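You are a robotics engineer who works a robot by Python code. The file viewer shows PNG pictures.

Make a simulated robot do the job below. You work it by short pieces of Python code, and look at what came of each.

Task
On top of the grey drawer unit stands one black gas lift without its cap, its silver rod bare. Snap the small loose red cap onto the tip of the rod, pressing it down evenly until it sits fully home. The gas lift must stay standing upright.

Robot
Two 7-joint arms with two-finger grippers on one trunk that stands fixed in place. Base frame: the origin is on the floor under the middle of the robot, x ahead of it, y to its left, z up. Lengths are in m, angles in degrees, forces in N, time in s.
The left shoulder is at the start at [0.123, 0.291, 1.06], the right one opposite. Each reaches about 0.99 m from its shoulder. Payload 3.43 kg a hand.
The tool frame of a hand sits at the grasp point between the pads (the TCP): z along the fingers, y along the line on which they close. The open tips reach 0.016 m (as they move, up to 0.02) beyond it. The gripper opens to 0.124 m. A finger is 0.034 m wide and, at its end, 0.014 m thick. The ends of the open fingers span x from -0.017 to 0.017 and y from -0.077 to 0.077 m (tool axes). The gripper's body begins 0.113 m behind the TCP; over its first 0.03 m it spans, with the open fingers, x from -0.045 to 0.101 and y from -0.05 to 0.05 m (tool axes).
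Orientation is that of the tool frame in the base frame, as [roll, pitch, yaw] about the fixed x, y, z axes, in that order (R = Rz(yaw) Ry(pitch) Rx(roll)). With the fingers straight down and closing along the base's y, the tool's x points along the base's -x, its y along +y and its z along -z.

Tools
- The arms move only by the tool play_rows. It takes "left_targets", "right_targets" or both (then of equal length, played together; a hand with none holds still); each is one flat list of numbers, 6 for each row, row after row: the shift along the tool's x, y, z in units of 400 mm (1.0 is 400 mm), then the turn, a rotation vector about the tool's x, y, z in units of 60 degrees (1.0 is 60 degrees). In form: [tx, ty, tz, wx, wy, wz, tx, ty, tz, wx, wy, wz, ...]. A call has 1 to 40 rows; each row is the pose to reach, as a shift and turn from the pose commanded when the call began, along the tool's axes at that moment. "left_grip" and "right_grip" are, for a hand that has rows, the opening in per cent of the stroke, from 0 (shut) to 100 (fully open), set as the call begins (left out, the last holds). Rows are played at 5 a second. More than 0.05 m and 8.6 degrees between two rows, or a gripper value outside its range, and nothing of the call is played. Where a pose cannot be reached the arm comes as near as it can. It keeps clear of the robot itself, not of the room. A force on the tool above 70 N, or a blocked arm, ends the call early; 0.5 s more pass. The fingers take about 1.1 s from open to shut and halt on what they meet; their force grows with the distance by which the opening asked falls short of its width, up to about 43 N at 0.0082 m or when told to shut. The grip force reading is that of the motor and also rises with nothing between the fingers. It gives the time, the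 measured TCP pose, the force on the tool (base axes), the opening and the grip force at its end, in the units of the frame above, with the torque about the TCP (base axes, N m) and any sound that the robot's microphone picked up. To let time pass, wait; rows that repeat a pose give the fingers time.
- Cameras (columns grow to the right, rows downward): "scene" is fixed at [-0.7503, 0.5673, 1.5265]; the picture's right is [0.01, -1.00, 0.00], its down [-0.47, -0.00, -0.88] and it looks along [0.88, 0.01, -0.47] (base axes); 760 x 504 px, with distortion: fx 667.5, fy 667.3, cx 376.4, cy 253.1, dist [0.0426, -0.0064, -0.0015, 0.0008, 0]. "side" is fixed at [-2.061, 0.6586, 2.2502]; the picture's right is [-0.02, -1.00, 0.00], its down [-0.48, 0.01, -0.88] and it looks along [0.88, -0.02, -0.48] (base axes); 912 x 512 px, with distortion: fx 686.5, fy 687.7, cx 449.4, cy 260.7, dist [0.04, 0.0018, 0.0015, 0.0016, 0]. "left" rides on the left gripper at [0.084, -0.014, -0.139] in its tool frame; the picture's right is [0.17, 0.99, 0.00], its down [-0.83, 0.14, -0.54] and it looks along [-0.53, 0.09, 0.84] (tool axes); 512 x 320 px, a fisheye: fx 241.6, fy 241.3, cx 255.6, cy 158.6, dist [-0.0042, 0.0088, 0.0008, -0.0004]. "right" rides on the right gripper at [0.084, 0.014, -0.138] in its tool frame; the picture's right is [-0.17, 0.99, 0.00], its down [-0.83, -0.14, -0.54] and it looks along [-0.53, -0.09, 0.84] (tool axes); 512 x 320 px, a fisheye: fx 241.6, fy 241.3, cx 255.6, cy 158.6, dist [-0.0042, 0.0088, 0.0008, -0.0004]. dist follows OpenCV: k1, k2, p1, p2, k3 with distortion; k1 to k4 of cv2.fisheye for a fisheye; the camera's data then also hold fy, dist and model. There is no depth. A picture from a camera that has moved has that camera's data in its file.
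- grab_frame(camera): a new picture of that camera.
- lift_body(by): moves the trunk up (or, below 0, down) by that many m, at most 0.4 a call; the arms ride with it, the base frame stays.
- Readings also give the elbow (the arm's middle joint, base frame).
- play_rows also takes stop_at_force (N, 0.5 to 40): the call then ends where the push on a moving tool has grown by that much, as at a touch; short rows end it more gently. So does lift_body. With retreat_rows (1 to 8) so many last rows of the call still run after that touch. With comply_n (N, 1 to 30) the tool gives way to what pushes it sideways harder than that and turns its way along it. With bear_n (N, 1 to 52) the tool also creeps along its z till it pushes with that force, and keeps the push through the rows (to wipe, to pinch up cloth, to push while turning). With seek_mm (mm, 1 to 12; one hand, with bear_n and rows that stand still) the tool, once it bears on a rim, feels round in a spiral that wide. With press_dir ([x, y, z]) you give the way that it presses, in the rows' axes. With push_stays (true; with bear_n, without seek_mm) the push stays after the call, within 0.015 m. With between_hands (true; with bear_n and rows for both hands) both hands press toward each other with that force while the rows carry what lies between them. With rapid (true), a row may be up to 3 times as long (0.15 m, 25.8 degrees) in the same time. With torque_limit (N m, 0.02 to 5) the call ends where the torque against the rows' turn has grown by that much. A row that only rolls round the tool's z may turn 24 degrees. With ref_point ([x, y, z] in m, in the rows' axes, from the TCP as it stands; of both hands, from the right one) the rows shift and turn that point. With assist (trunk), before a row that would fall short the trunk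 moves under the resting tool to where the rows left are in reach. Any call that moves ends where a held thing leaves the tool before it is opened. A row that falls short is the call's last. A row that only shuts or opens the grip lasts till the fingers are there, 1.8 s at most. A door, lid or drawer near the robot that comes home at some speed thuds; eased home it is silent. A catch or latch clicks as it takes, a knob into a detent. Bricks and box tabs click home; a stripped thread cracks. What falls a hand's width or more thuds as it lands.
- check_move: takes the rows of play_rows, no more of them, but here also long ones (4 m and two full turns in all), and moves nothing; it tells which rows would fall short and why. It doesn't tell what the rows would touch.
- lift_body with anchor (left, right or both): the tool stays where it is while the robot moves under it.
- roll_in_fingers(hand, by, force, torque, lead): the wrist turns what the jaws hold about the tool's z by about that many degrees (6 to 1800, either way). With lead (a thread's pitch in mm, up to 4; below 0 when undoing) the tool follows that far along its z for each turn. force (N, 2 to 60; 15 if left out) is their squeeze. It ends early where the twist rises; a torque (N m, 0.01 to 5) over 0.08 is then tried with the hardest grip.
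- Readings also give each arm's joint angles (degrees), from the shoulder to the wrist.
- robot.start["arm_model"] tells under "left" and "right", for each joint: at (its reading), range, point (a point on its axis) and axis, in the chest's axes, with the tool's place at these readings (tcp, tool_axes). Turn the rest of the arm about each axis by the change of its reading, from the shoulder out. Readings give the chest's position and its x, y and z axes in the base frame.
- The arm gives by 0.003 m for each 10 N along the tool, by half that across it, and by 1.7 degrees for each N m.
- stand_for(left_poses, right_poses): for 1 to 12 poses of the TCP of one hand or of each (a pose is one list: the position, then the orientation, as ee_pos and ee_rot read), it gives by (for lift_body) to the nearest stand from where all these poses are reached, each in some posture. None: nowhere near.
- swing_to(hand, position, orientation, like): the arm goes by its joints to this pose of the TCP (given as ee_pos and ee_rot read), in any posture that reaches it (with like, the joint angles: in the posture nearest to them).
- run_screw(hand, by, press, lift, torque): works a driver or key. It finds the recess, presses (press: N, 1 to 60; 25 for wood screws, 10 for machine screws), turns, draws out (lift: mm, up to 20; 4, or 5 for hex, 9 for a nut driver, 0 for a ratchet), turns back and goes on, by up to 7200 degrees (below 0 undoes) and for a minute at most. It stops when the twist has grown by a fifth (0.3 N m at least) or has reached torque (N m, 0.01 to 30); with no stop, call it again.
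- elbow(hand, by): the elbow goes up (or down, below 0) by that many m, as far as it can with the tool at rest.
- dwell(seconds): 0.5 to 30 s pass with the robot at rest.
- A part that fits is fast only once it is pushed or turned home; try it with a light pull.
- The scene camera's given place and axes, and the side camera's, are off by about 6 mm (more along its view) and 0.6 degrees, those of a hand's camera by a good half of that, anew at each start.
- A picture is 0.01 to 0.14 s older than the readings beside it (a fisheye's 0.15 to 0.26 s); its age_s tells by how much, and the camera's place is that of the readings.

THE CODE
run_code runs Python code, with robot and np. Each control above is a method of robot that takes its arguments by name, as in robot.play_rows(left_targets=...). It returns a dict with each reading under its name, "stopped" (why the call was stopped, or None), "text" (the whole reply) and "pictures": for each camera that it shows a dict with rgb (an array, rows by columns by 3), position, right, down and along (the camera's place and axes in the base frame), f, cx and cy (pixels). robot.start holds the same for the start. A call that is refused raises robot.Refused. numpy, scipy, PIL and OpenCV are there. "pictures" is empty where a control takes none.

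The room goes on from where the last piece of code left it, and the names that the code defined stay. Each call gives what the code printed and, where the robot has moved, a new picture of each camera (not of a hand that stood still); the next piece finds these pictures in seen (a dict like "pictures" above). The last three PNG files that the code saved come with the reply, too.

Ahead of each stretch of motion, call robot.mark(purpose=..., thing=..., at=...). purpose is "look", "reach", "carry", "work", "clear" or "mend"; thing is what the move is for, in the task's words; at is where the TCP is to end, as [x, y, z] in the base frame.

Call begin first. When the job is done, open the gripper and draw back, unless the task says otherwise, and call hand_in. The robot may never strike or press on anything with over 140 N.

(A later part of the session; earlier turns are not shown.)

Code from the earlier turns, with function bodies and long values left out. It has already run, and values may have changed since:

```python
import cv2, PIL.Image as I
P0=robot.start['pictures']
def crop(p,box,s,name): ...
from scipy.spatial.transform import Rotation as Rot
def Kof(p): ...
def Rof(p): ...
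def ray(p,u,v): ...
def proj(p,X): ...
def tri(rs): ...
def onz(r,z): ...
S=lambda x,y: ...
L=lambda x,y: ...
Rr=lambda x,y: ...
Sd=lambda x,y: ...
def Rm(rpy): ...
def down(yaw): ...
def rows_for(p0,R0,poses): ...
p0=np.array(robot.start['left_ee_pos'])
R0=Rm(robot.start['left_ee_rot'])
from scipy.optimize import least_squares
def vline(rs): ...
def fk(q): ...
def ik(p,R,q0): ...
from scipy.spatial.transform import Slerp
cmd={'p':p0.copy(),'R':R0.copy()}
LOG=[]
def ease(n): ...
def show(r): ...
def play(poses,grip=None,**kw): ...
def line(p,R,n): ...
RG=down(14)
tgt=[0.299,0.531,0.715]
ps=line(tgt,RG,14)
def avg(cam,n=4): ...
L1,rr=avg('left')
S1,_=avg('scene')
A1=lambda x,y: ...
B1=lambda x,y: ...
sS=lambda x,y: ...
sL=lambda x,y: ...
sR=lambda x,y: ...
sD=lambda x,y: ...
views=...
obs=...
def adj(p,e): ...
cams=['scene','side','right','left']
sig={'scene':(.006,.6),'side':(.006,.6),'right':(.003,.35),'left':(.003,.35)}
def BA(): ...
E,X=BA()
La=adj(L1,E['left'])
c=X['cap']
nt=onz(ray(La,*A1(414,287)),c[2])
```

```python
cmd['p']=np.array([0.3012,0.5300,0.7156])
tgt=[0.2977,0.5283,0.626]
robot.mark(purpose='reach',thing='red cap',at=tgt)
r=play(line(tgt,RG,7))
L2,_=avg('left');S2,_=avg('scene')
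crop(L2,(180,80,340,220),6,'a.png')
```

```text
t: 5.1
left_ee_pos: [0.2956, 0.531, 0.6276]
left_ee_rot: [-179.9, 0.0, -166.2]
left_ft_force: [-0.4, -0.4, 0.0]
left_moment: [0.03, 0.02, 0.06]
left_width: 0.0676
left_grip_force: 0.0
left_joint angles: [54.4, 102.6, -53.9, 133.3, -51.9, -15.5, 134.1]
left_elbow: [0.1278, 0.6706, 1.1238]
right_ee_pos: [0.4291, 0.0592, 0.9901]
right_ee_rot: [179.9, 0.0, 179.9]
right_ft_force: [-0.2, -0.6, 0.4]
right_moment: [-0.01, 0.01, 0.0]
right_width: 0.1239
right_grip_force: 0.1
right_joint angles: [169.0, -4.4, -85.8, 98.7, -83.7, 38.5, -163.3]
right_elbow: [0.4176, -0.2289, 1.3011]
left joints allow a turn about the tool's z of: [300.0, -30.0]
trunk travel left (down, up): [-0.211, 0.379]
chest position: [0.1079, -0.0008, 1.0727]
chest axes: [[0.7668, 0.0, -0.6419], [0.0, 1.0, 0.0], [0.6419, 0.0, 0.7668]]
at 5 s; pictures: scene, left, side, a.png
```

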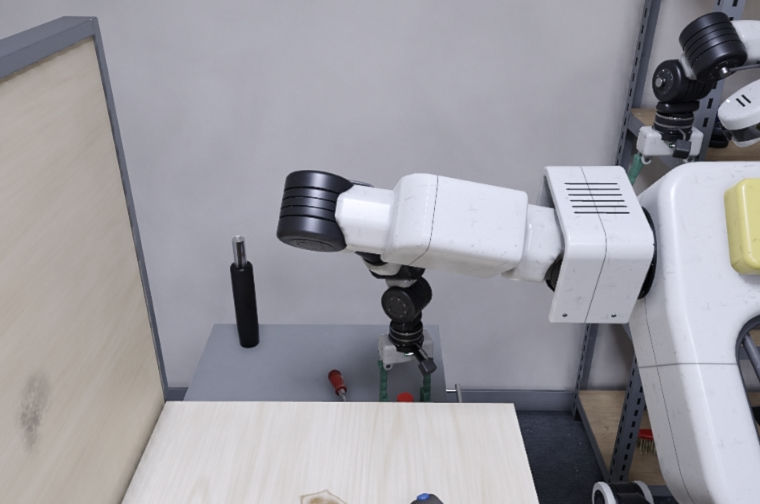

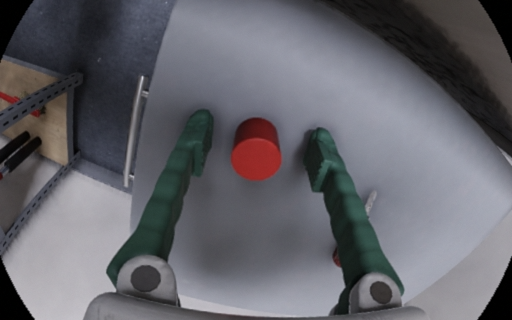

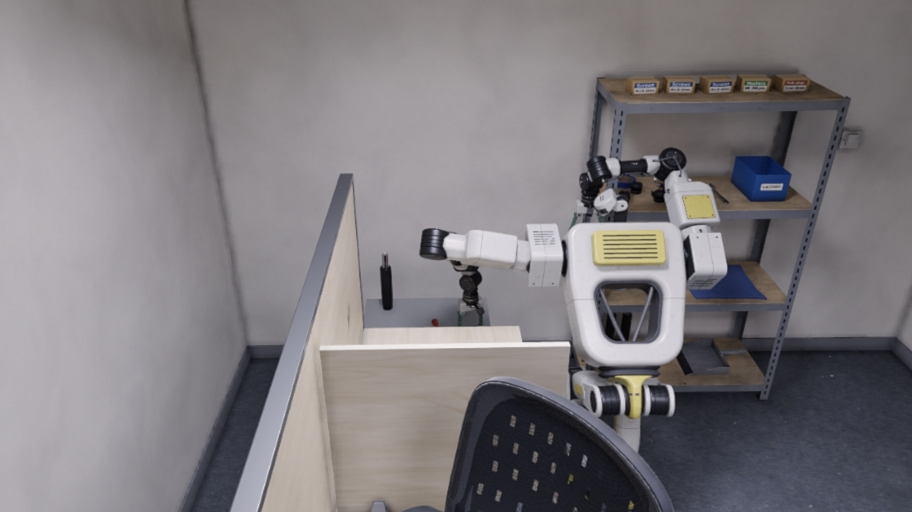

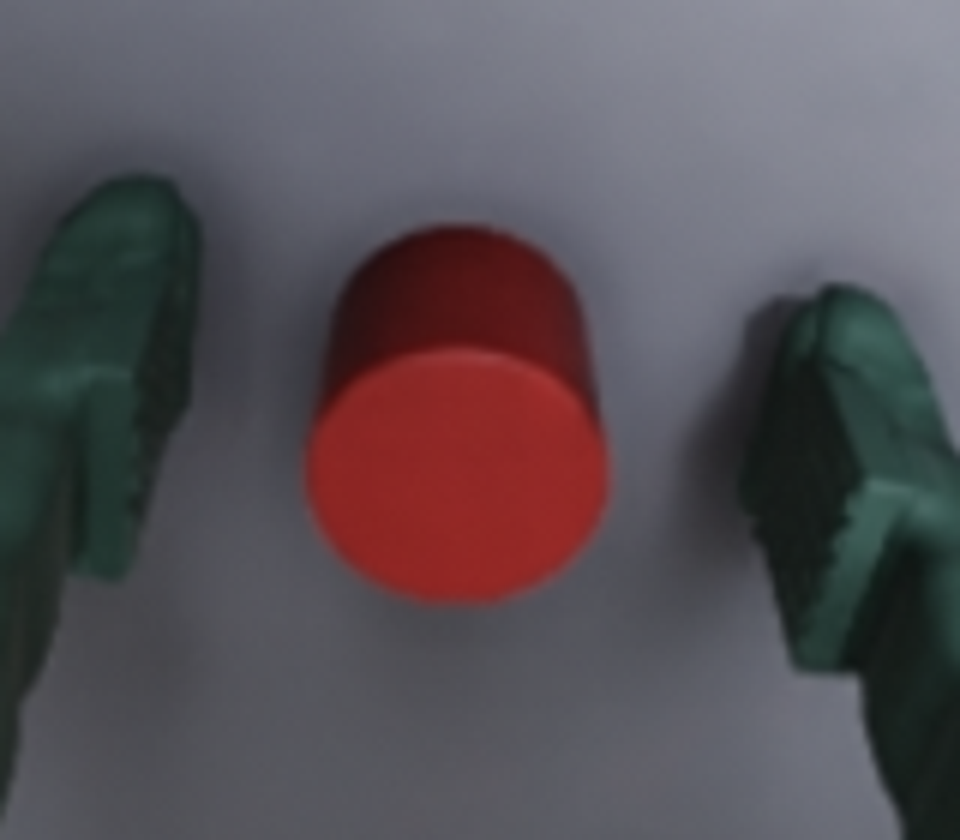

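```python
from scipy.ndimage import map_coordinates, gaussian_filter1d
def circ(c,r,angs,R=np.eye(3)):
    a=np.radians(angs);return np.array(c)+r*np.stack([np.cos(a),np.sin(a),0*a],1)@R.T
def lum(p): return np.asarray(p['rgb'],float)@np.array([.299,.587,.114])
def edges(img,uv,nrm,w=2.5,sign=0):
    out=[];t=np.arange(-w,w+.01,.05)
    for q,n in zip(uv,nrm):
        pts=q+t[:,None]*n
        ims=[img] if img.ndim==2 else [img[...,k] for k in range(3)]
        gs=[np.gradient(gaussian_filter1d(map_coordinates(im,[pts[:,1],pts[:,0]],order=1),8,mode='nearest'),t) for im in ims]
        g=np.sqrt(sum(x**2 for x in gs)) if sign==0 else gs[0]*sign
        i=np.argmax(g);m=(np.abs(t-t[i])<1.2);ww=np.clip(g-0.5*g[i],0,None)*m
        out.append(np.r_[q+n*(ww@t/ww.sum() if ww.sum()>0 else 0),g[i]])
    return np.array(out)
def cedges(p,c,r,angs,img=None,**k):
    uv=proj(p,circ(c,r,angs));tn=proj(p,circ(c,r,angs+1))-uv;n=np.stack([tn[:,1],-tn[:,0]],1);n/=np.linalg.norm(n,axis=1)[:,None]
    o=proj(p,circ(c,r*1.05,angs))-uv;n*=np.sign((n*o).sum(1))[:,None]
    return edges(np.asarray(p['rgb'],float) if img is None else img,uv,n,**k)
def cres(p,e,c,r): return np.array([np.linalg.norm((onz(ray(p,u,v),c[2])-c)[:2])-r for u,v in e[:,:2]])
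A2=lambda x,y:(180+x/6-.5,80+y/6-.5)
views['L2']=('left',L2);obs['cap']['L2']=A2(458,477)
E,X=BA()
an=np.arange(0,360,8.)
e1=cedges(adj(L1,E['left']),X['cap'],.0167,an);e2=cedges(adj(L2,E['left']),X['cap'],.0167,an)
ab=np.arange(203-65,203+66,6.)
b1=cedges(adj(L1,E['left']),X['cap']-[0,0,.033],.0167,ab);b2=cedges(adj(L2,E['left']),X['cap']-[0,0,.033],.0167,ab,w=3)
r2=LOG[-1]
for nm,ee in(('nominal',np.zeros(6)),('BA',E['left'])):
    a,b=adj(L1,ee),adj(L2,ee)
    s=least_squares(lambda x:np.r_[cres(a,e1,x[:3],x[3]),cres(b,e2,x[:3],x[3]),cres(a,b1,x[:3]-[0,0,x[4]],x[3]),cres(b,b2,x[:3]-[0,0,x[4]],x[3])]*1000,np.r_[X['cap'],.0167,.033])
    print(nm,s.x.round(4),s.fun.std().round(3),'in tool',(Rm(r2['left_ee_rot']).T@(s.x[:3]-r2['left_ee_pos'])).round(4))
def overlay(p,box,s,name,sets):
    im=I.fromarray(np.clip(np.asarray(p['rgb']),0,255).astype(np.uint8)).crop(box);im=np.array(im.resize((im.width*s,im.height*s),I.BICUBIC))
    for pts,col in sets:
        for u,v in np.asarray(pts)[:,:2]: cv2.circle(im,(int(round((u+.5-box[0])*s-.5)),int(round((v+.5-box[1])*s-.5))),1,col,-1)
    I.fromarray(im).save(name)
Rt=Rm(r2['left_ee_rot']);pt=np.array(r2['left_ee_pos'])
pad=np.array([[x,y,z] for y in(-.0338,.0338) for x in(-.017,0,.017) for z in np.arange(-.02,.021,.002)])@Rt.T+pt
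overlay(L2,(180,80,340,220),6,'a.png',[(e2,(0,255,0)),(b2,(0,255,255)),(proj(L2,pad),(255,255,0)),(proj(adj(L2,E['left']),pad),(255,0,255))])
```

```text
scene [-2.7  2.8 -1.8] [-0.34 -0.25  0.11]
side [-0.5 -0.2 -1.6] [-0.26 -0.29  0.1 ]
right [ 0.5 -0.3 -1.2] [ 0.04  0.17 -0.13]
left [-4.1  3.2  2.7] [ 0.18 -0.04 -0.23]
cap [0.2982 0.5293 0.6316] [2.  1.9 2.3]
rod [0.5299 0.888  0.8707] [3.3 3.1 3.3]
cfr [0.6071 0.44   0.5973] [2.4 2.3 2.7]
cfl [0.6079 0.9901 0.5973] [5.3 3.1 2.8]
tip [0.2984 0.6462 0.6072] [2.1 2.5 2.9]
cnl [0.1889 0.9881 0.597 ] [2.9 3.6 2.7]
h1 [0.3138 0.3988 0.5191] [2.  2.  3.3]
h2 [0.4829 0.4006 0.5169] [2.4 2.1 3. ]
spot [0.55   0.5263 0.5976] [2.4 2.3 2.7]
neck [0.3426 0.6623 0.6128] [2.3 2.2 2.7]
cost 27.240833050505646 3.072402821425726
nominal [0.2917 0.5309 0.6362 0.0162 0.031 ] 0.659 in tool [ 0.0038  0.0008 -0.0086]
BA [0.2962 0.5281 0.6365 0.016  0.031 ] 0.748 in tool [ 0.0001 -0.003  -0.0088]
at 5 s; pictures: a.png
```

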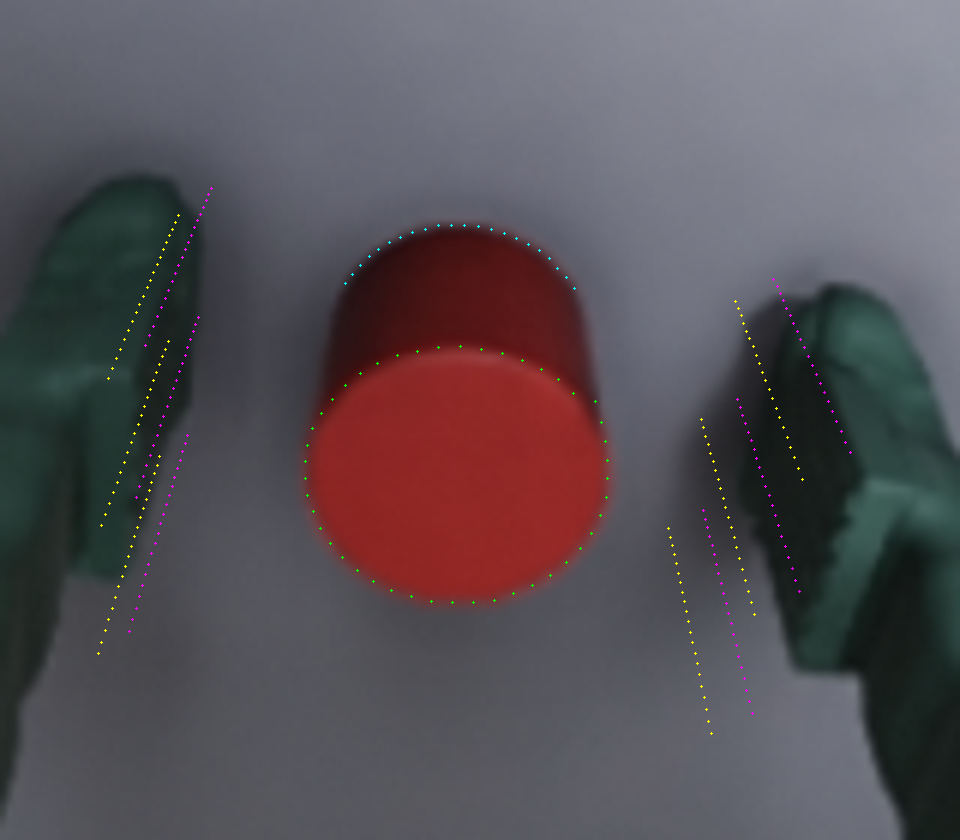

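```python
tgt=cmd['p']+RG@np.array([0,-0.003,0])
robot.mark(purpose='reach',thing='red cap',at=[0.2963,0.528,0.627])
r=play([(tgt,RG)]*5,grip=0)
L3,_=avg('left')
crop(L3,(180,80,340,220),6,'a.png')
```

```text
t: 6.2
left_ee_pos: [0.296, 0.5277, 0.6263]
left_ee_rot: [-179.9, 0.0, -166.2]
left_ft_force: [-1.0, 0.5, -0.3]
left_mean force: [0.11, -0.18, -0.17]
left_moment: [0.03, -0.03, -0.02]
left_width: 0.0336
left_grip_force: 42.6
left_joint angles: [54.3, 102.2, -53.6, 133.7, -52.4, -16.0, 134.7]
left_elbow: [0.1292, 0.6719, 1.1163]
right_ee_pos: [0.4291, 0.0593, 0.9901]
right_ee_rot: [179.9, 0.0, 179.9]
right_ft_force: [0.0, -0.9, -0.5]
right_mean force: [0.01, 0.21, -0.11]
right_moment: [0.0, 0.0, -0.01]
right_width: 0.1239
right_grip_force: 0.0
right_joint angles: [169.0, -4.4, -85.8, 98.6, -83.7, 38.5, -163.3]
right_elbow: [0.4176, -0.2289, 1.3011]
left joints allow a turn about the tool's z of: [300.0, -30.0]
trunk travel left (down, up): [-0.211, 0.379]
chest position: [0.108, -0.0008, 1.0726]
chest axes: [[0.7667, 0.0, -0.642], [0.0, 1.0, 0.0], [0.642, 0.0, 0.7667]]
at 6 s; pictures: scene, left, side, a.png
```

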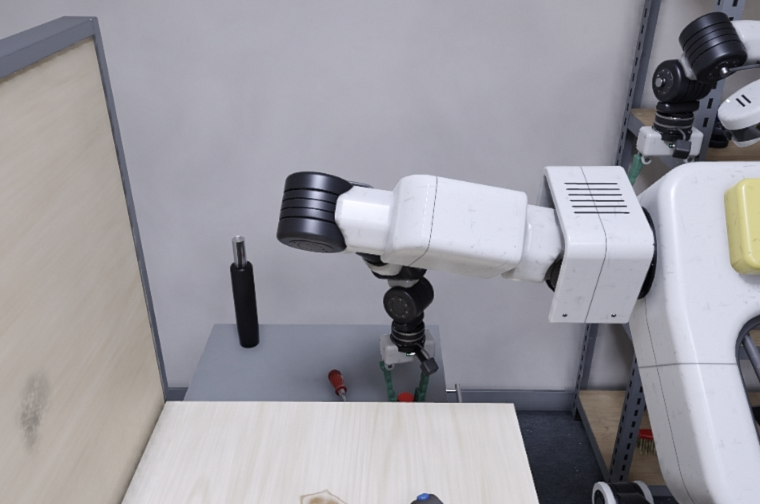

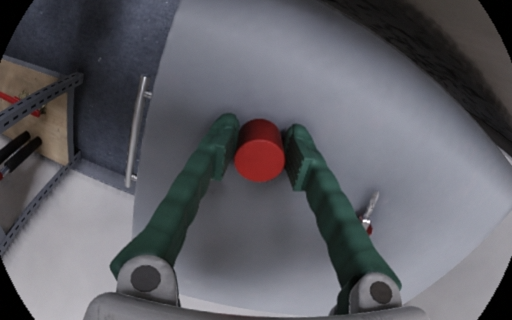

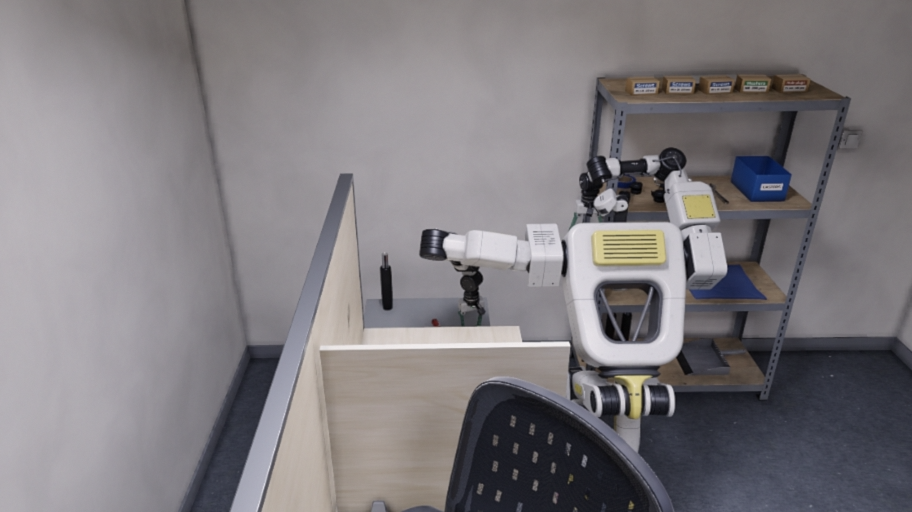

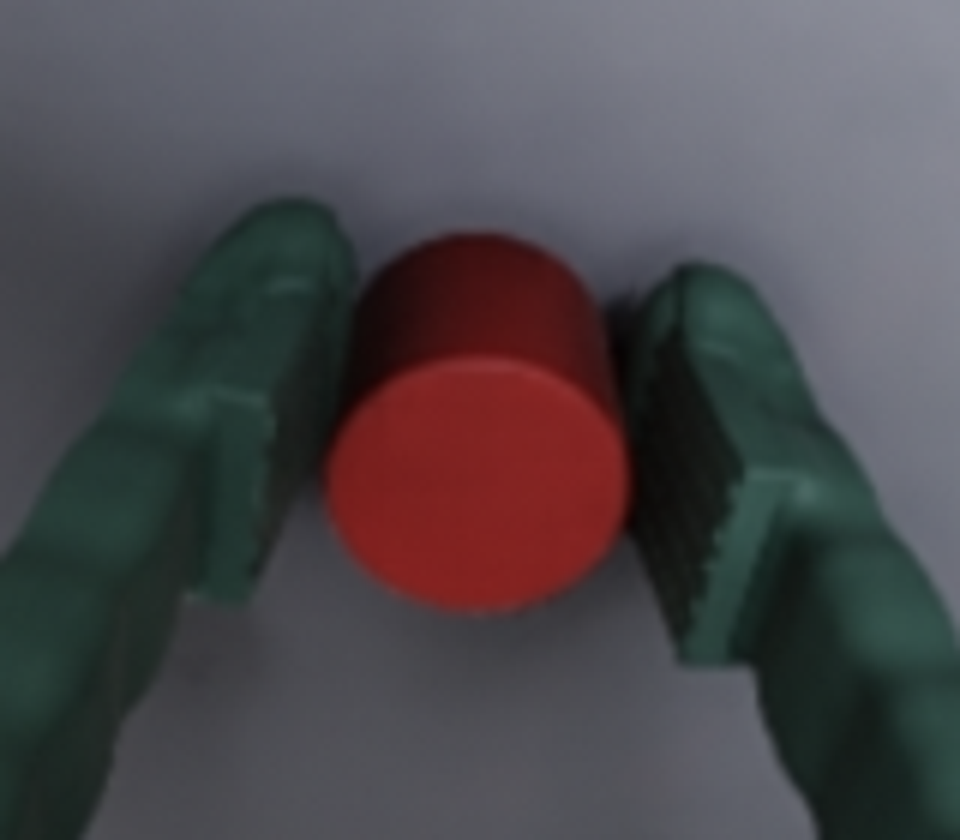

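```python
cmd['p']=np.array([0.2962,0.5268,0.6256])
def bez(P,n):
    P=np.array(P,float);t=np.linspace(0,1,400)[:,None]
    c=(1-t)**3*P[0]+3*(1-t)**2*t*P[1]+3*(1-t)*t**2*P[2]+t**3*P[3]
    s=np.r_[0,np.cumsum(np.linalg.norm(np.diff(c,axis=0),axis=1))];s/=s[-1]
    return [np.array([np.interp(e,s,c[:,k]) for k in range(3)]) for e in ease(n)]
tgt=[0.529,0.885,0.975]
pts=bez([cmd['p'],[0.305,0.54,0.82],[0.42,0.72,1.03],tgt],20)
print(np.round(pts,3),np.linalg.norm(np.diff(pts,axis=0),axis=1).max())
ps=[(p,RG) for p in pts]
ck=robot.check_move(left_targets=rows_for(cmd['p'],cmd['R'],ps))['text'];print(ck)
if 'every row' in ck:
    robot.mark(purpose='carry',thing='red cap',at=tgt)
    r=play(ps)
    L4,_=avg('left');S4,_=avg('scene');D4,_=avg('side');r4=r
    crop(L4,(200,30,320,190),6,'a.png');crop(S4,(190,150,290,290),7,'b.png')
```

```text
[[0.296 0.527 0.629]
 [0.297 0.528 0.641]
 [0.299 0.531 0.659]
 [0.302 0.535 0.684]
 [0.307 0.544 0.714]
 [0.315 0.556 0.748]
 [0.325 0.572 0.784]
 [0.339 0.593 0.821]
 [0.355 0.618 0.858]
 [0.374 0.647 0.892]
 [0.394 0.679 0.922]
 [0.416 0.712 0.946]
 [0.438 0.747 0.965]
 [0.46  0.78  0.977]
 [0.48  0.81  0.983]
 [0.497 0.836 0.984]
 [0.511 0.857 0.982]
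 [0.521 0.873 0.979]
 [0.527 0.882 0.976]
 [0.529 0.885 0.975]] 0.0483181734422501
every row is in reach
t: 10.7
left_ee_pos: [0.5281, 0.8857, 0.9751]
left_ee_rot: [179.9, 0.0, -165.9]
left_ft_force: [-0.1, 0.4, -0.9]
left_moment: [-0.02, -0.02, 0.0]
left_width: 0.0336
left_grip_force: 42.7
left_joint angles: [-20.3, 130.8, -25.6, 13.7, -21.5, 95.6, 118.8]
left_elbow: [0.3462, 0.5901, 1.1551]
right_ee_pos: [0.4291, 0.0591, 0.9902]
right_ee_rot: [179.9, 0.0, 179.9]
right_ft_force: [-0.5, -0.2, 0.0]
right_moment: [0.01, 0.03, -0.01]
right_width: 0.1239
right_grip_force: 0.0
right_joint angles: [169.0, -4.4, -85.8, 98.7, -83.7, 38.5, -163.3]
right_elbow: [0.4176, -0.2289, 1.3011]
left joints allow a turn about the tool's z of: [330.0, -50.0]
trunk travel left (down, up): [-0.211, 0.379]
chest position: [0.1079, -0.0009, 1.0728]
chest axes: [[0.7668, 0.0001, -0.6418], [0.0, 1.0, 0.0001], [0.6418, -0.0001, 0.7668]]
at 11 s; pictures: scene, left, side, a.png, b.png
```

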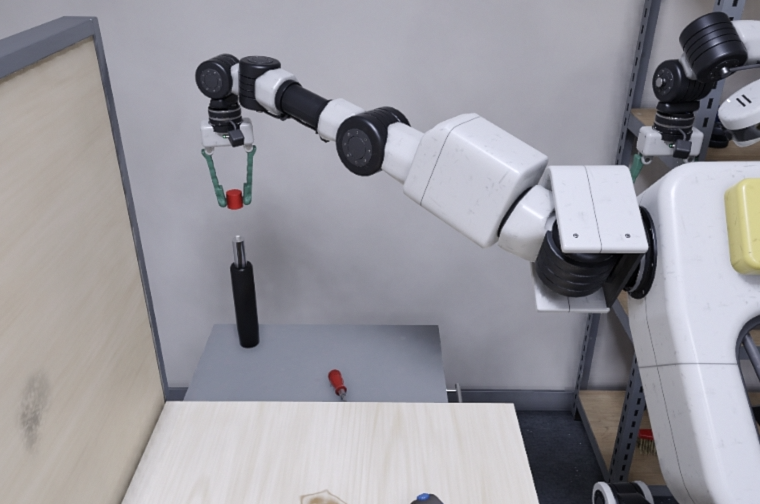

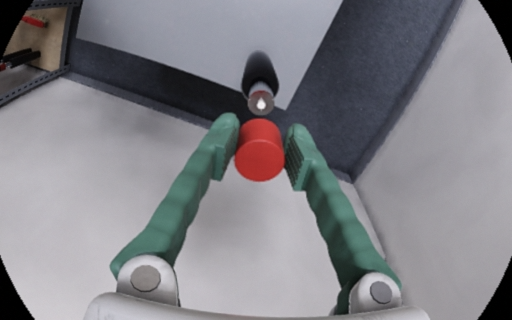

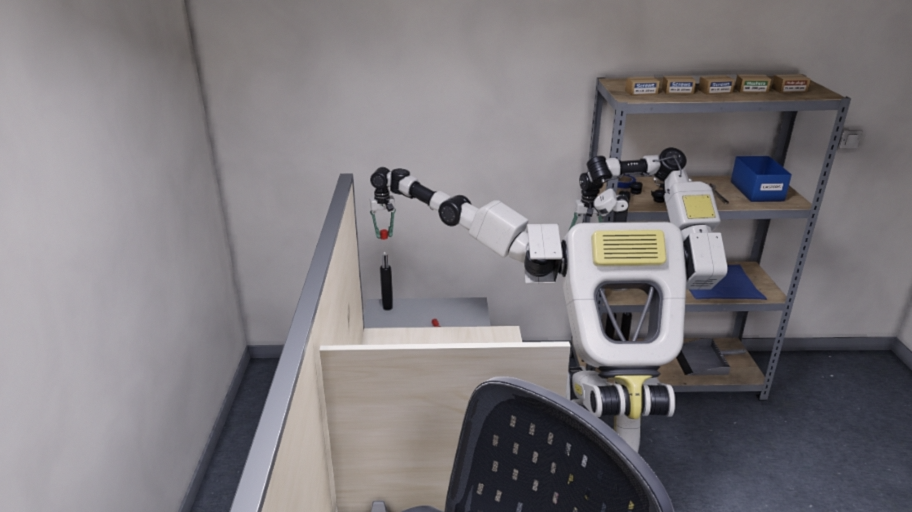

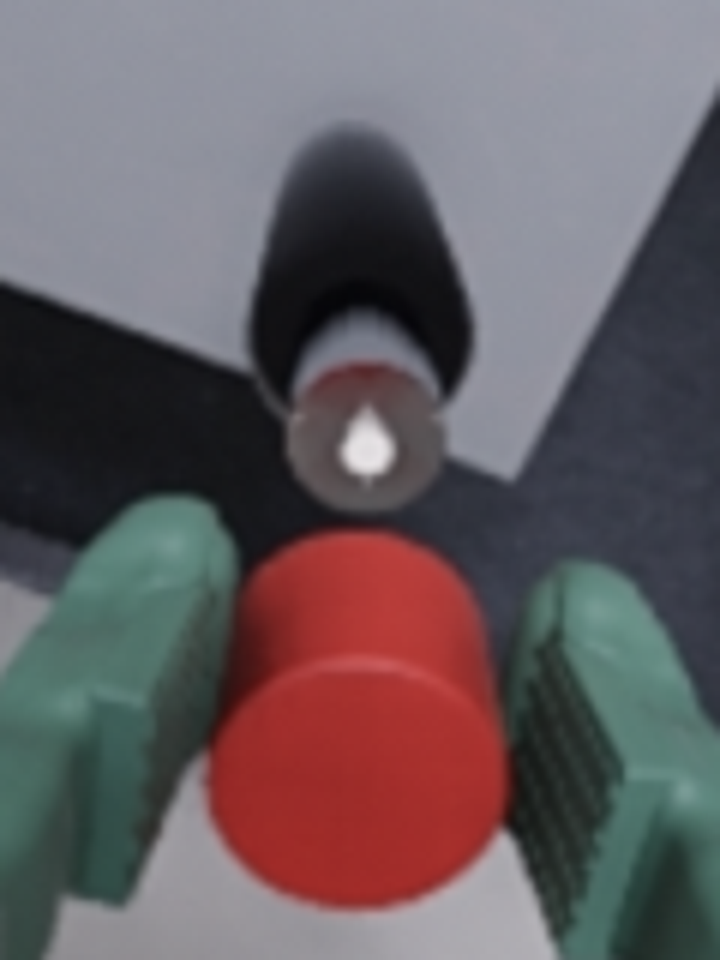

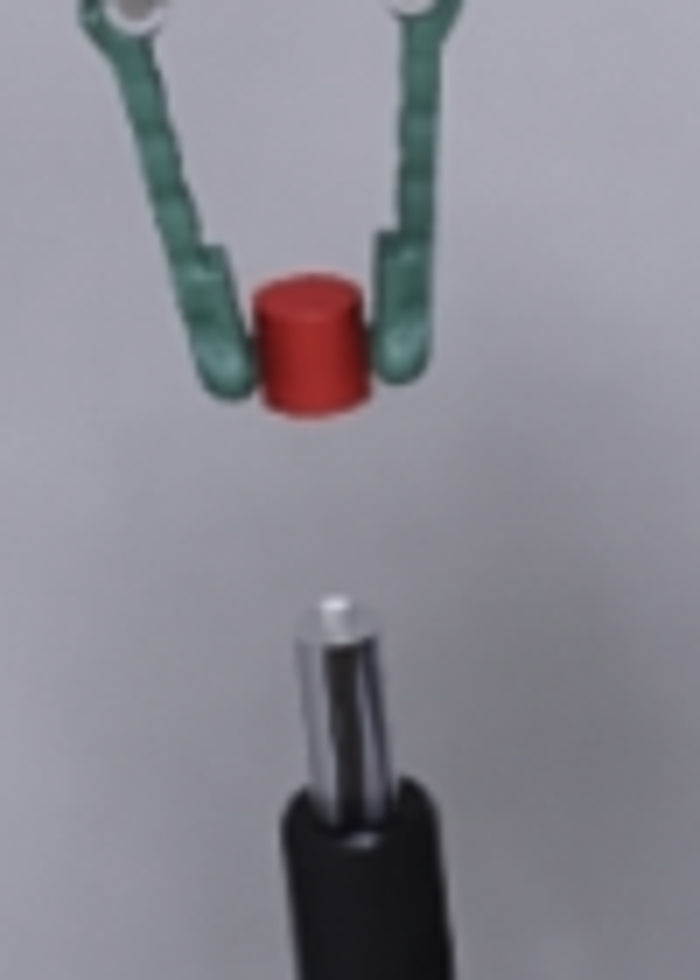

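```python
A4=lambda x,y:(200+x/6-.5,30+y/6-.5); B4=lambda x,y:(190+x/7-.5,150+y/7-.5)
views['L4']=('left',L4)
obs['rod']['L4']=A4(365,437);obs['rod']['S']=B4(337,622);obs['cfl']['L4']=A4(514,482)
obs['cap4']={'L4':A4(358,782),'S':B4(307,294)}
obs['pin']={'L4':A4(366,449),'S':B4(335,603)}
obs['cfr']['L4']=(77,38)
E,X=BA()
La=adj(L4,E['left']);Sa=adj(S4,E['scene'])
# hand view outlines
def fitc(p,c,r,angs,fixr=False,**k):
    c=np.array(c,float)
    for i in range(2):
        e=cedges(p,c,r,angs,**k)
        s=least_squares(lambda x:cres(p,e,np.r_[x[:2],c[2]],r if fixr else x[2])*1000,np.r_[c[:2],r],loss='soft_l1',f_scale=.2)
        c[:2]=s.x[:2];r=r if fixr else s.x[2]
    return c,r,e,s.fun.std()
cc,rc,ec,sd=fitc(La,X['cap4'],.0167,an,w=2);print(cc,rc,sd)
cr,rrod,er,sd=fitc(La,X['rod'],.014,an,w=1.8);print(cr,rrod,sd)
cb,_,eb,sd=fitc(La,cc-[0,0,.032],rc,ab,fixr=True,w=2);print(cb,sd)
overlay(L4,(220,70,300,190),8,'a.png',[(ec,(0,255,0)),(eb,(0,255,255)),(er,(255,255,0))])
overlay(S4,(215,180,260,275),11,'b.png',[(proj(Sa,circ(cc,rc,an)),(0,255,0)),(proj(Sa,circ(cb,rc,an)),(0,255,255)),(proj(Sa,circ(cr,rrod,an)),(255,255,0))])
crop(L4,(235,42,290,122),12,'c.png')
```

```text
scene [-4.5  3.   0.4] [-0.36 -0.17  0.12]
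side [-0.5 -0.3 -1.2] [-0.27 -0.28  0.08]
right [-0.2  0.1 -1.7] [ 0.07  0.11 -0.09]
left [-3.1  2.8  2.8] [ 0.15 -0.17 -0.09]
cap [0.2981 0.5299 0.6309] [1.8 1.8 2.2]
rod [0.5294 0.8871 0.8711] [1.9 1.9 2.3]
cfr [0.6092 0.4399 0.5955] [2.  2.2 2.4]
cfl [0.6081 0.9889 0.5958] [2.3 2.3 2.5]
tip [0.2987 0.647  0.6062] [1.8 2.3 2.9]
cnl [0.19   0.9903 0.5954] [2.2 3.2 2.5]
h1 [0.3136 0.3989 0.5177] [1.9 1.9 3.2]
h2 [0.483  0.4003 0.5159] [2.2 2.1 2.9]
spot [0.5508 0.5263 0.596 ] [2.2 2.2 2.5]
neck [0.343  0.6626 0.6121] [2.  2.1 2.5]
cap4 [0.532  0.8858 0.9789] [2.1 2.  2.8]
pin [0.5292 0.8871 0.8776] [1.9 1.9 2.7]
cost 32.67799872354175 3.0445768027678923
[0.53292082 0.88623884 0.97893576] 0.016495086785756154 0.24417979604619247
[0.52949305 0.88737596 0.87105715] 0.014039392653890365 0.3934810382218231
[0.53244066 0.88587703 0.94693576] 0.20976317633787386
at 11 s; pictures: a.png, b.png, c.png
```

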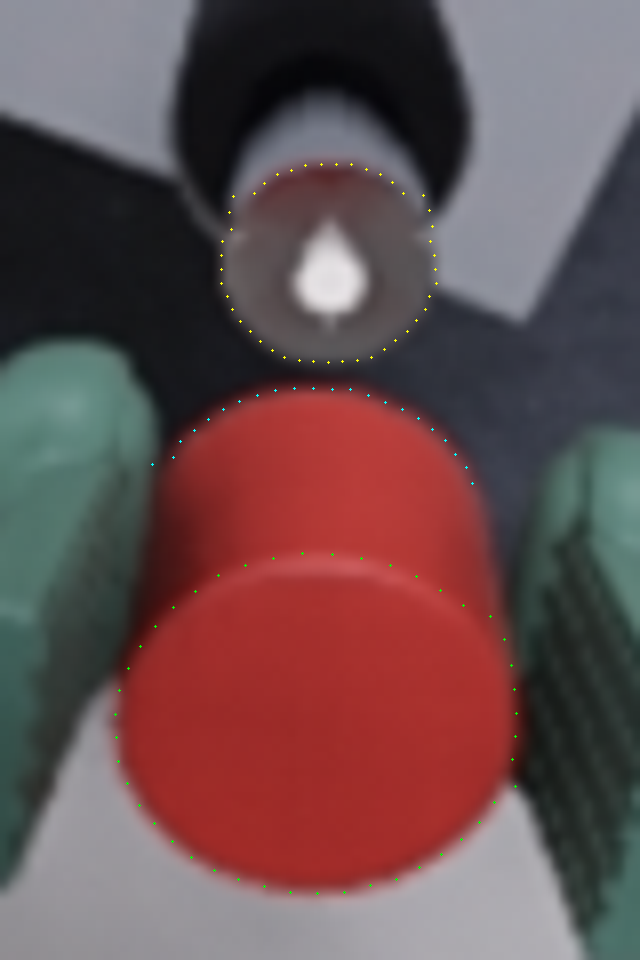

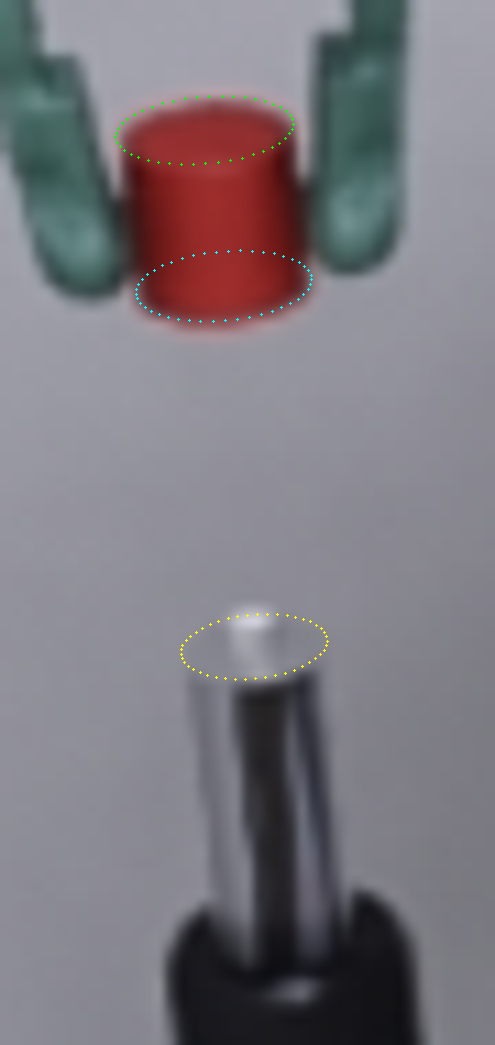

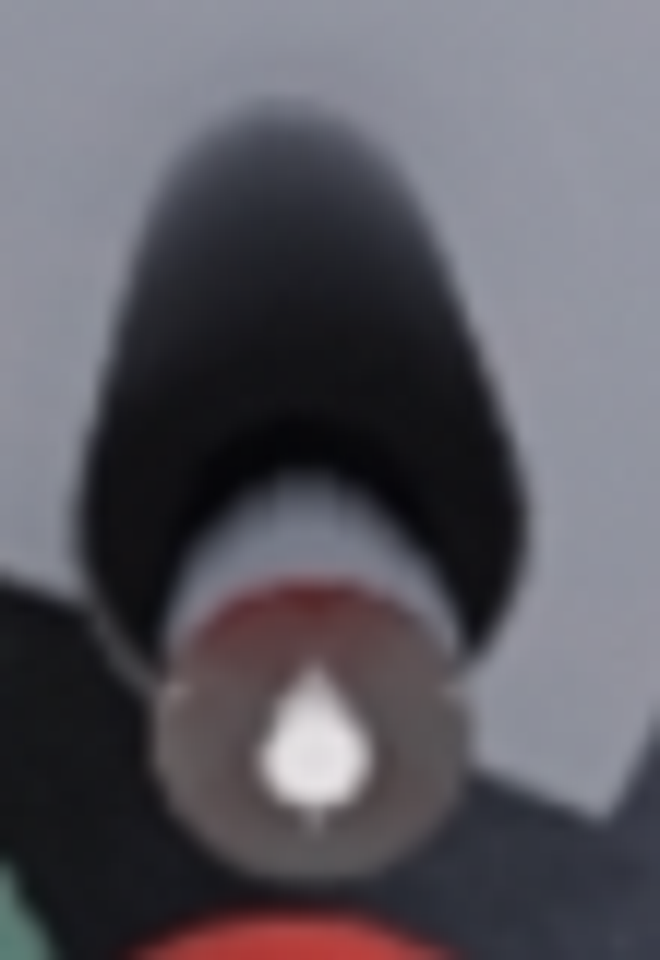

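```python
d=np.array([-0.0031,0.0013,-0.061])
robot.mark(purpose='carry',thing='red cap',at=list(np.round(np.array(r4['left_ee_pos'])+d,4)))
tgt=cmd['p']+d
r5=play(line(tgt,RG,7))
L5,_=avg('left');S5,_=avg('scene');D5,_=avg('side')
crop(L5,(215,40,305,190),7,'a.png');crop(S5,(210,200,270,285),12,'b.png')
```

```text
t: 12.4
left_ee_pos: [0.5269, 0.887, 0.9129]
left_ee_rot: [179.9, -0.1, -165.9]
left_ft_force: [0.3, -0.6, -0.4]
left_moment: [-0.01, -0.04, 0.02]
left_width: 0.0336
left_grip_force: 43.1
left_joint angles: [-16.4, 131.2, -23.0, 28.3, -26.4, 82.4, 115.3]
left_elbow: [0.3437, 0.5881, 1.1696]
right_ee_pos: [0.4292, 0.0594, 0.99]
right_ee_rot: [179.9, 0.0, 179.9]
right_ft_force: [0.4, 0.2, 0.5]
right_moment: [-0.03, -0.03, -0.01]
right_width: 0.1239
right_grip_force: 0.0
right_joint angles: [168.9, -4.4, -85.9, 98.7, -83.6, 38.4, -163.3]
right_elbow: [0.4174, -0.2294, 1.3007]
left joints allow a turn about the tool's z of: [340.0, -70.0]
trunk travel left (down, up): [-0.211, 0.379]
chest position: [0.1079, -0.0006, 1.0731]
chest axes: [[0.767, -0.0001, -0.6417], [0.0, 1.0, -0.0002], [0.6417, 0.0001, 0.767]]
at 12 s; pictures: scene, left, side, a.png, b.png
```

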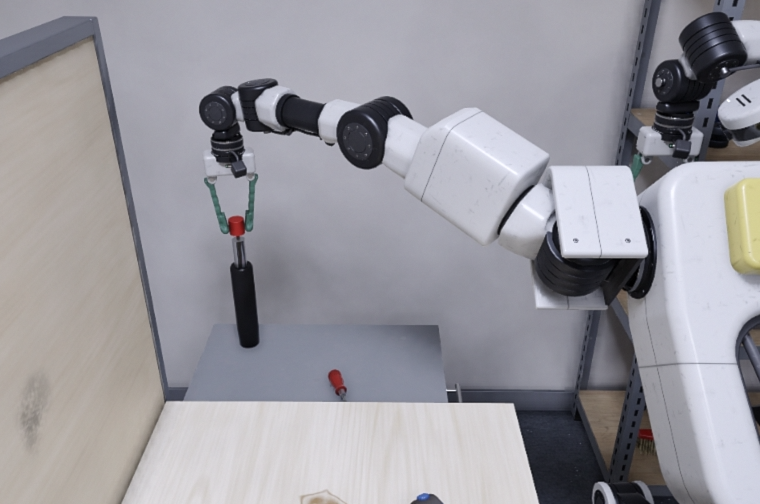

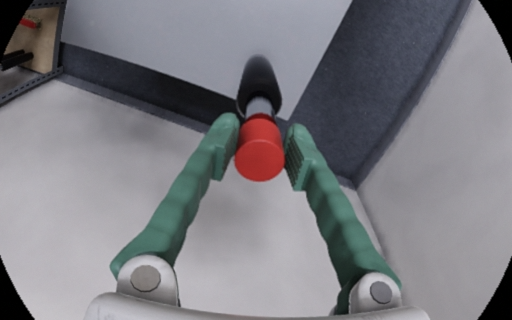

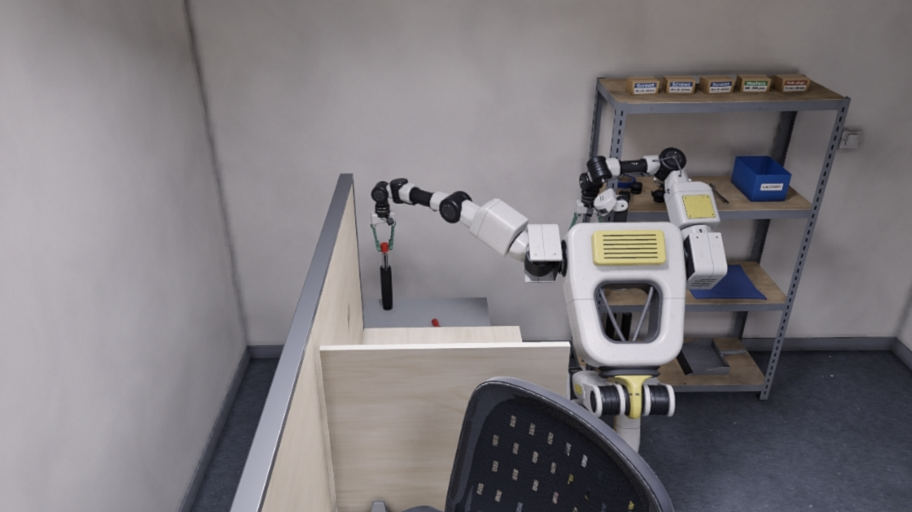

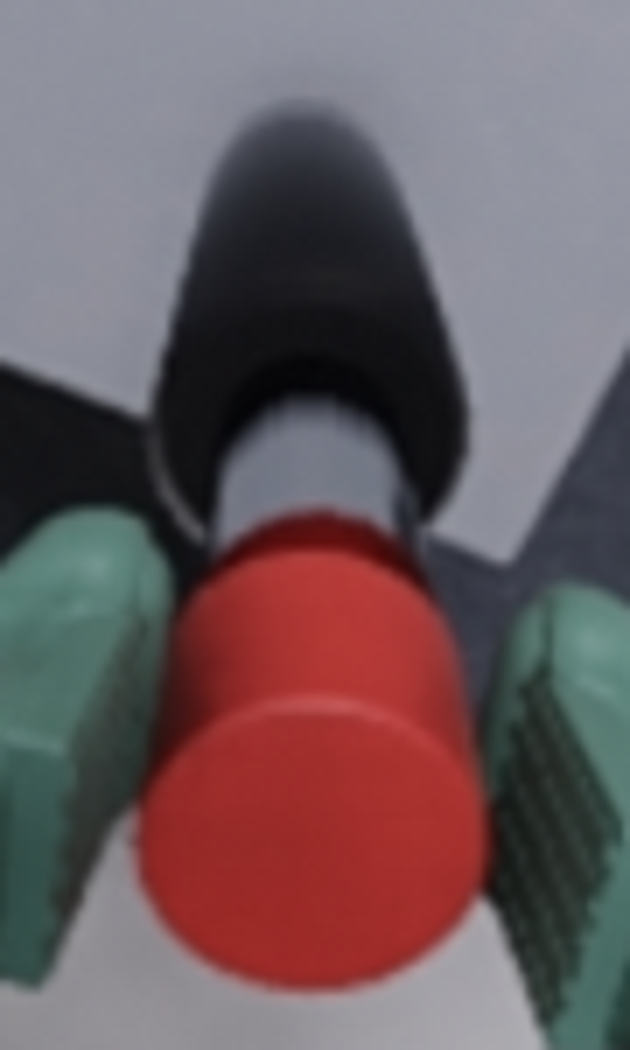

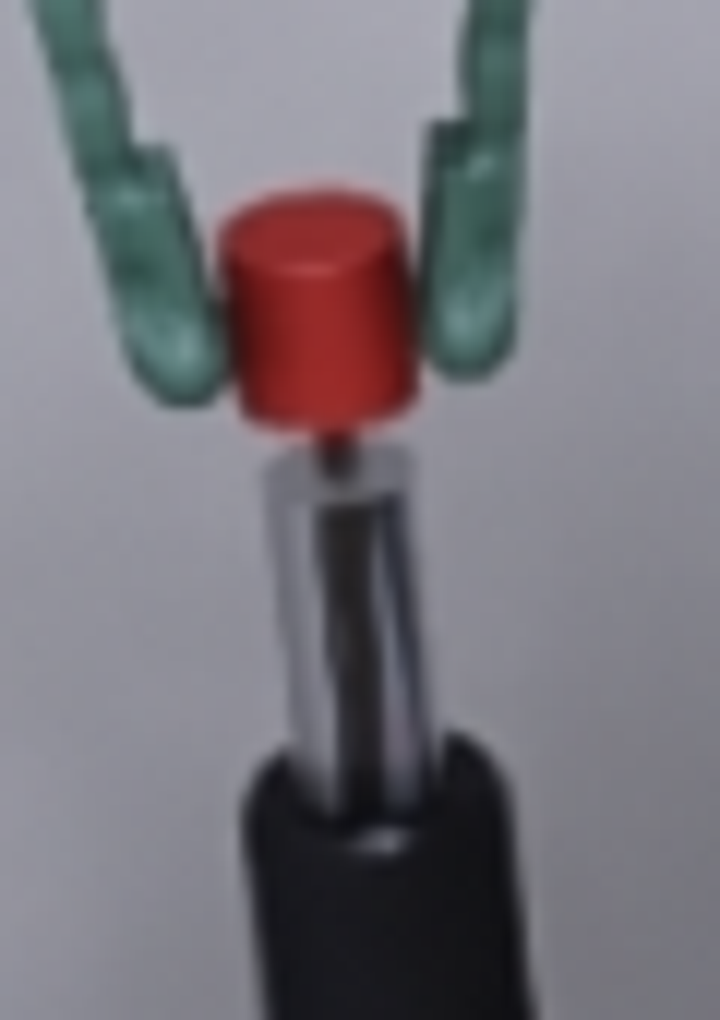

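```python
Lb=adj(L5,E['left']);Sb=adj(S5,E['scene'])
dm=np.array(r5['left_ee_pos'])-np.array(r4['left_ee_pos'])
cc5,rc5,ec5,sd=fitc(Lb,cc+dm,.0165,an,w=2);print('cap top',cc5,rc5,sd)
ab2=np.arange(203-50,203+51,5.)
cb5,_,eb5,sd=fitc(Lb,cc5-[0,0,.033],rc5,ab2,fixr=True,w=1.5);print('cap bottom',cb5,sd)
cr5,_,er5,sd=fitc(Lb,cr,.014,ab2,fixr=True,w=1.8);print('rod top',cr5,sd,'before',cr)
# rod foot (where it enters the body) and the body's foot in both hand views
for z in (0.80,0.805,0.81):
    a=fitc(La,[cr[0],cr[1],z],.014,ab2,fixr=True,w=2.5);b=fitc(Lb,[cr[0],cr[1],z],.014,ab2,fixr=True,w=2.5)
    print(z,a[0].round(4),b[0].round(4))
# scene: gap between the near edges
B5=lambda x,y:(210+x/12-.5,200+y/12-.5)
def onx(r,c,rad):
    o,d=r;h=np.r_[d[:2],0]/np.hypot(*d[:2]);t=((c-o)@h-rad)/(d@h);return o+d*t
rgb=np.asarray(S5['rgb'],float)
e_cb=edges(rgb,np.array([B5(x,432) for x in (315,325,335,345)]),np.array([[0,1.]]*4),w=2)
e_ct=edges(rgb,np.array([B5(x,188) for x in (300,310,320,330)]),np.array([[0,1.]]*4),w=2)
e_rt=edges(rgb,np.array([B5(x,503) for x in (330,340,350,360)]),np.array([[0,1.]]*4),w=1.2)
print('scene cap bottom',onx(ray(Sb,*e_cb[:,:2].mean(0)),cb5,.0165),'cap top',onx(ray(Sb,*e_ct[:,:2].mean(0)),cb5,-.0165),'rod top',onx(ray(Sb,*e_rt[:,:2].mean(0)),cr,.014))
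print('rod foot',onx(ray(Sb,*B5(368,828)),cr,.014))
overlay(L5,(220,70,300,190),8,'a.png',[(ec5,(0,255,0)),(eb5,(0,255,255)),(er5,(255,255,0)),(b[2],(255,255,0))])
overlay(S5,(210,200,270,285),12,'b.png',[(e_cb,(0,255,0)),(e_ct,(0,255,0)),(e_rt,(0,255,0)),(proj(Sb,circ(cc5,rc5,an)),(0,255,255)),(proj(Sb,circ(cb5,rc5,an)),(0,255,255)),(proj(Sb,circ(cr5,.014,an)),(255,255,0))])
```

```text
cap top [0.53103513 0.88897793 0.91673576] 0.01675730007222063 0.30900049004032476
cap bottom [0.53058315 0.88871215 0.88373576] 0.07374620824393466
rod top [0.52830769 0.88876483 0.87105715] 0.168765006191092 before [0.52949305 0.88737596 0.87105715]
0.8 [0.531  0.8879 0.8   ] [0.5298 0.8892 0.8   ]
0.805 [0.53   0.8874 0.805 ] [0.5285 0.8886 0.805 ]
0.81 [0.529  0.8869 0.81  ] [0.5273 0.888  0.81  ]
scene cap bottom [0.51464907 0.88441326 0.8849594 ] cap top [0.54721923 0.89014991 0.91681004] rod top [0.51601693 0.8835496  0.86999804]
rod foot [0.51542256 0.88595031 0.80414935]
at 12 s; pictures: a.png, b.png
```

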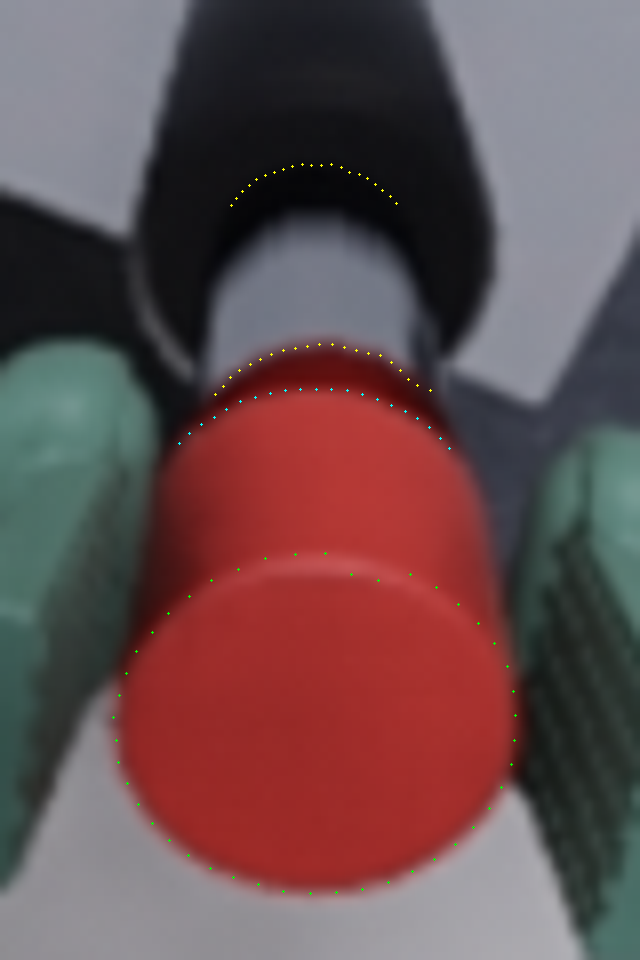

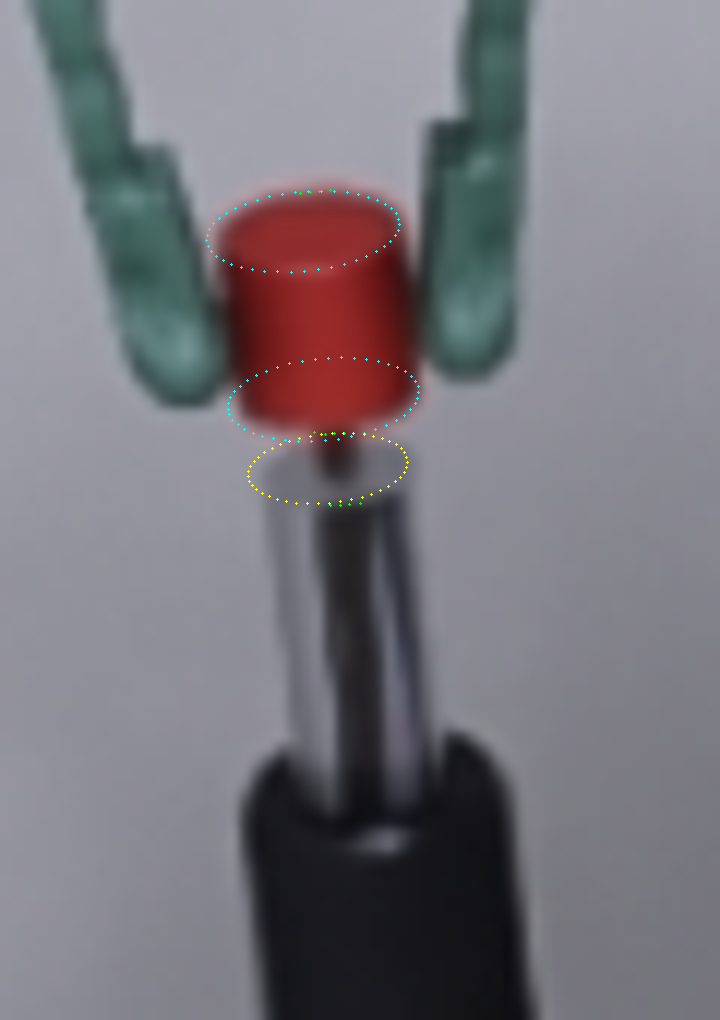

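```python
base=cmd['p'].copy();dxy=np.array([-0.0014,0.0002,0])
zs=np.arange(1,15)*0.003
ps=[(base+dxy*min(1,(i+1)/2)-[0,0,z],RG) for i,z in enumerate(zs)]
robot.mark(purpose='carry',thing='red cap',at=[0.5255,0.8872,0.875])
r6=play(ps,stop_at_force=5)
L6,_=avg('left');S6,_=avg('scene')
crop(L6,(215,40,305,190),7,'a.png');crop(S6,(210,200,270,285),12,'b.png')
```

```text
t: 15.8
left_ee_pos: [0.5252, 0.8874, 0.8773]
left_ee_rot: [179.9, 0.0, -165.9]
left_ft_force: [0.3, -0.6, 2.4]
left_moment: [-0.01, -0.06, 0.04]
left_width: 0.0336
left_grip_force: 42.6
left_joint angles: [-17.4, 130.0, -19.8, 31.9, -27.5, 77.1, 114.6]
left_elbow: [0.3413, 0.5954, 1.1645]
right_ee_pos: [0.429, 0.0589, 0.9901]
right_ee_rot: [179.9, 0.0, 179.9]
right_ft_force: [0.7, 0.9, -0.1]
right_moment: [0.03, -0.02, 0.01]
right_width: 0.1239
right_grip_force: 0.1
right_joint angles: [168.9, -4.4, -85.9, 98.7, -83.7, 38.4, -163.3]
right_elbow: [0.4174, -0.2294, 1.3007]
left joints allow a turn about the tool's z of: [350.0, -70.0]
trunk travel left (down, up): [-0.212, 0.379]
chest position: [0.1077, -0.0012, 1.0731]
chest axes: [[0.7671, 0.0002, -0.6416], [0.0, 1.0, 0.0004], [0.6416, -0.0003, 0.7671]]
stopped in row 14 (left hand): the force on the tool changed by as much as was asked; the commanded pose now lies on the row's line, as far along as the tool got
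at 16 s; pictures: scene, left, side, a.png, b.png
```

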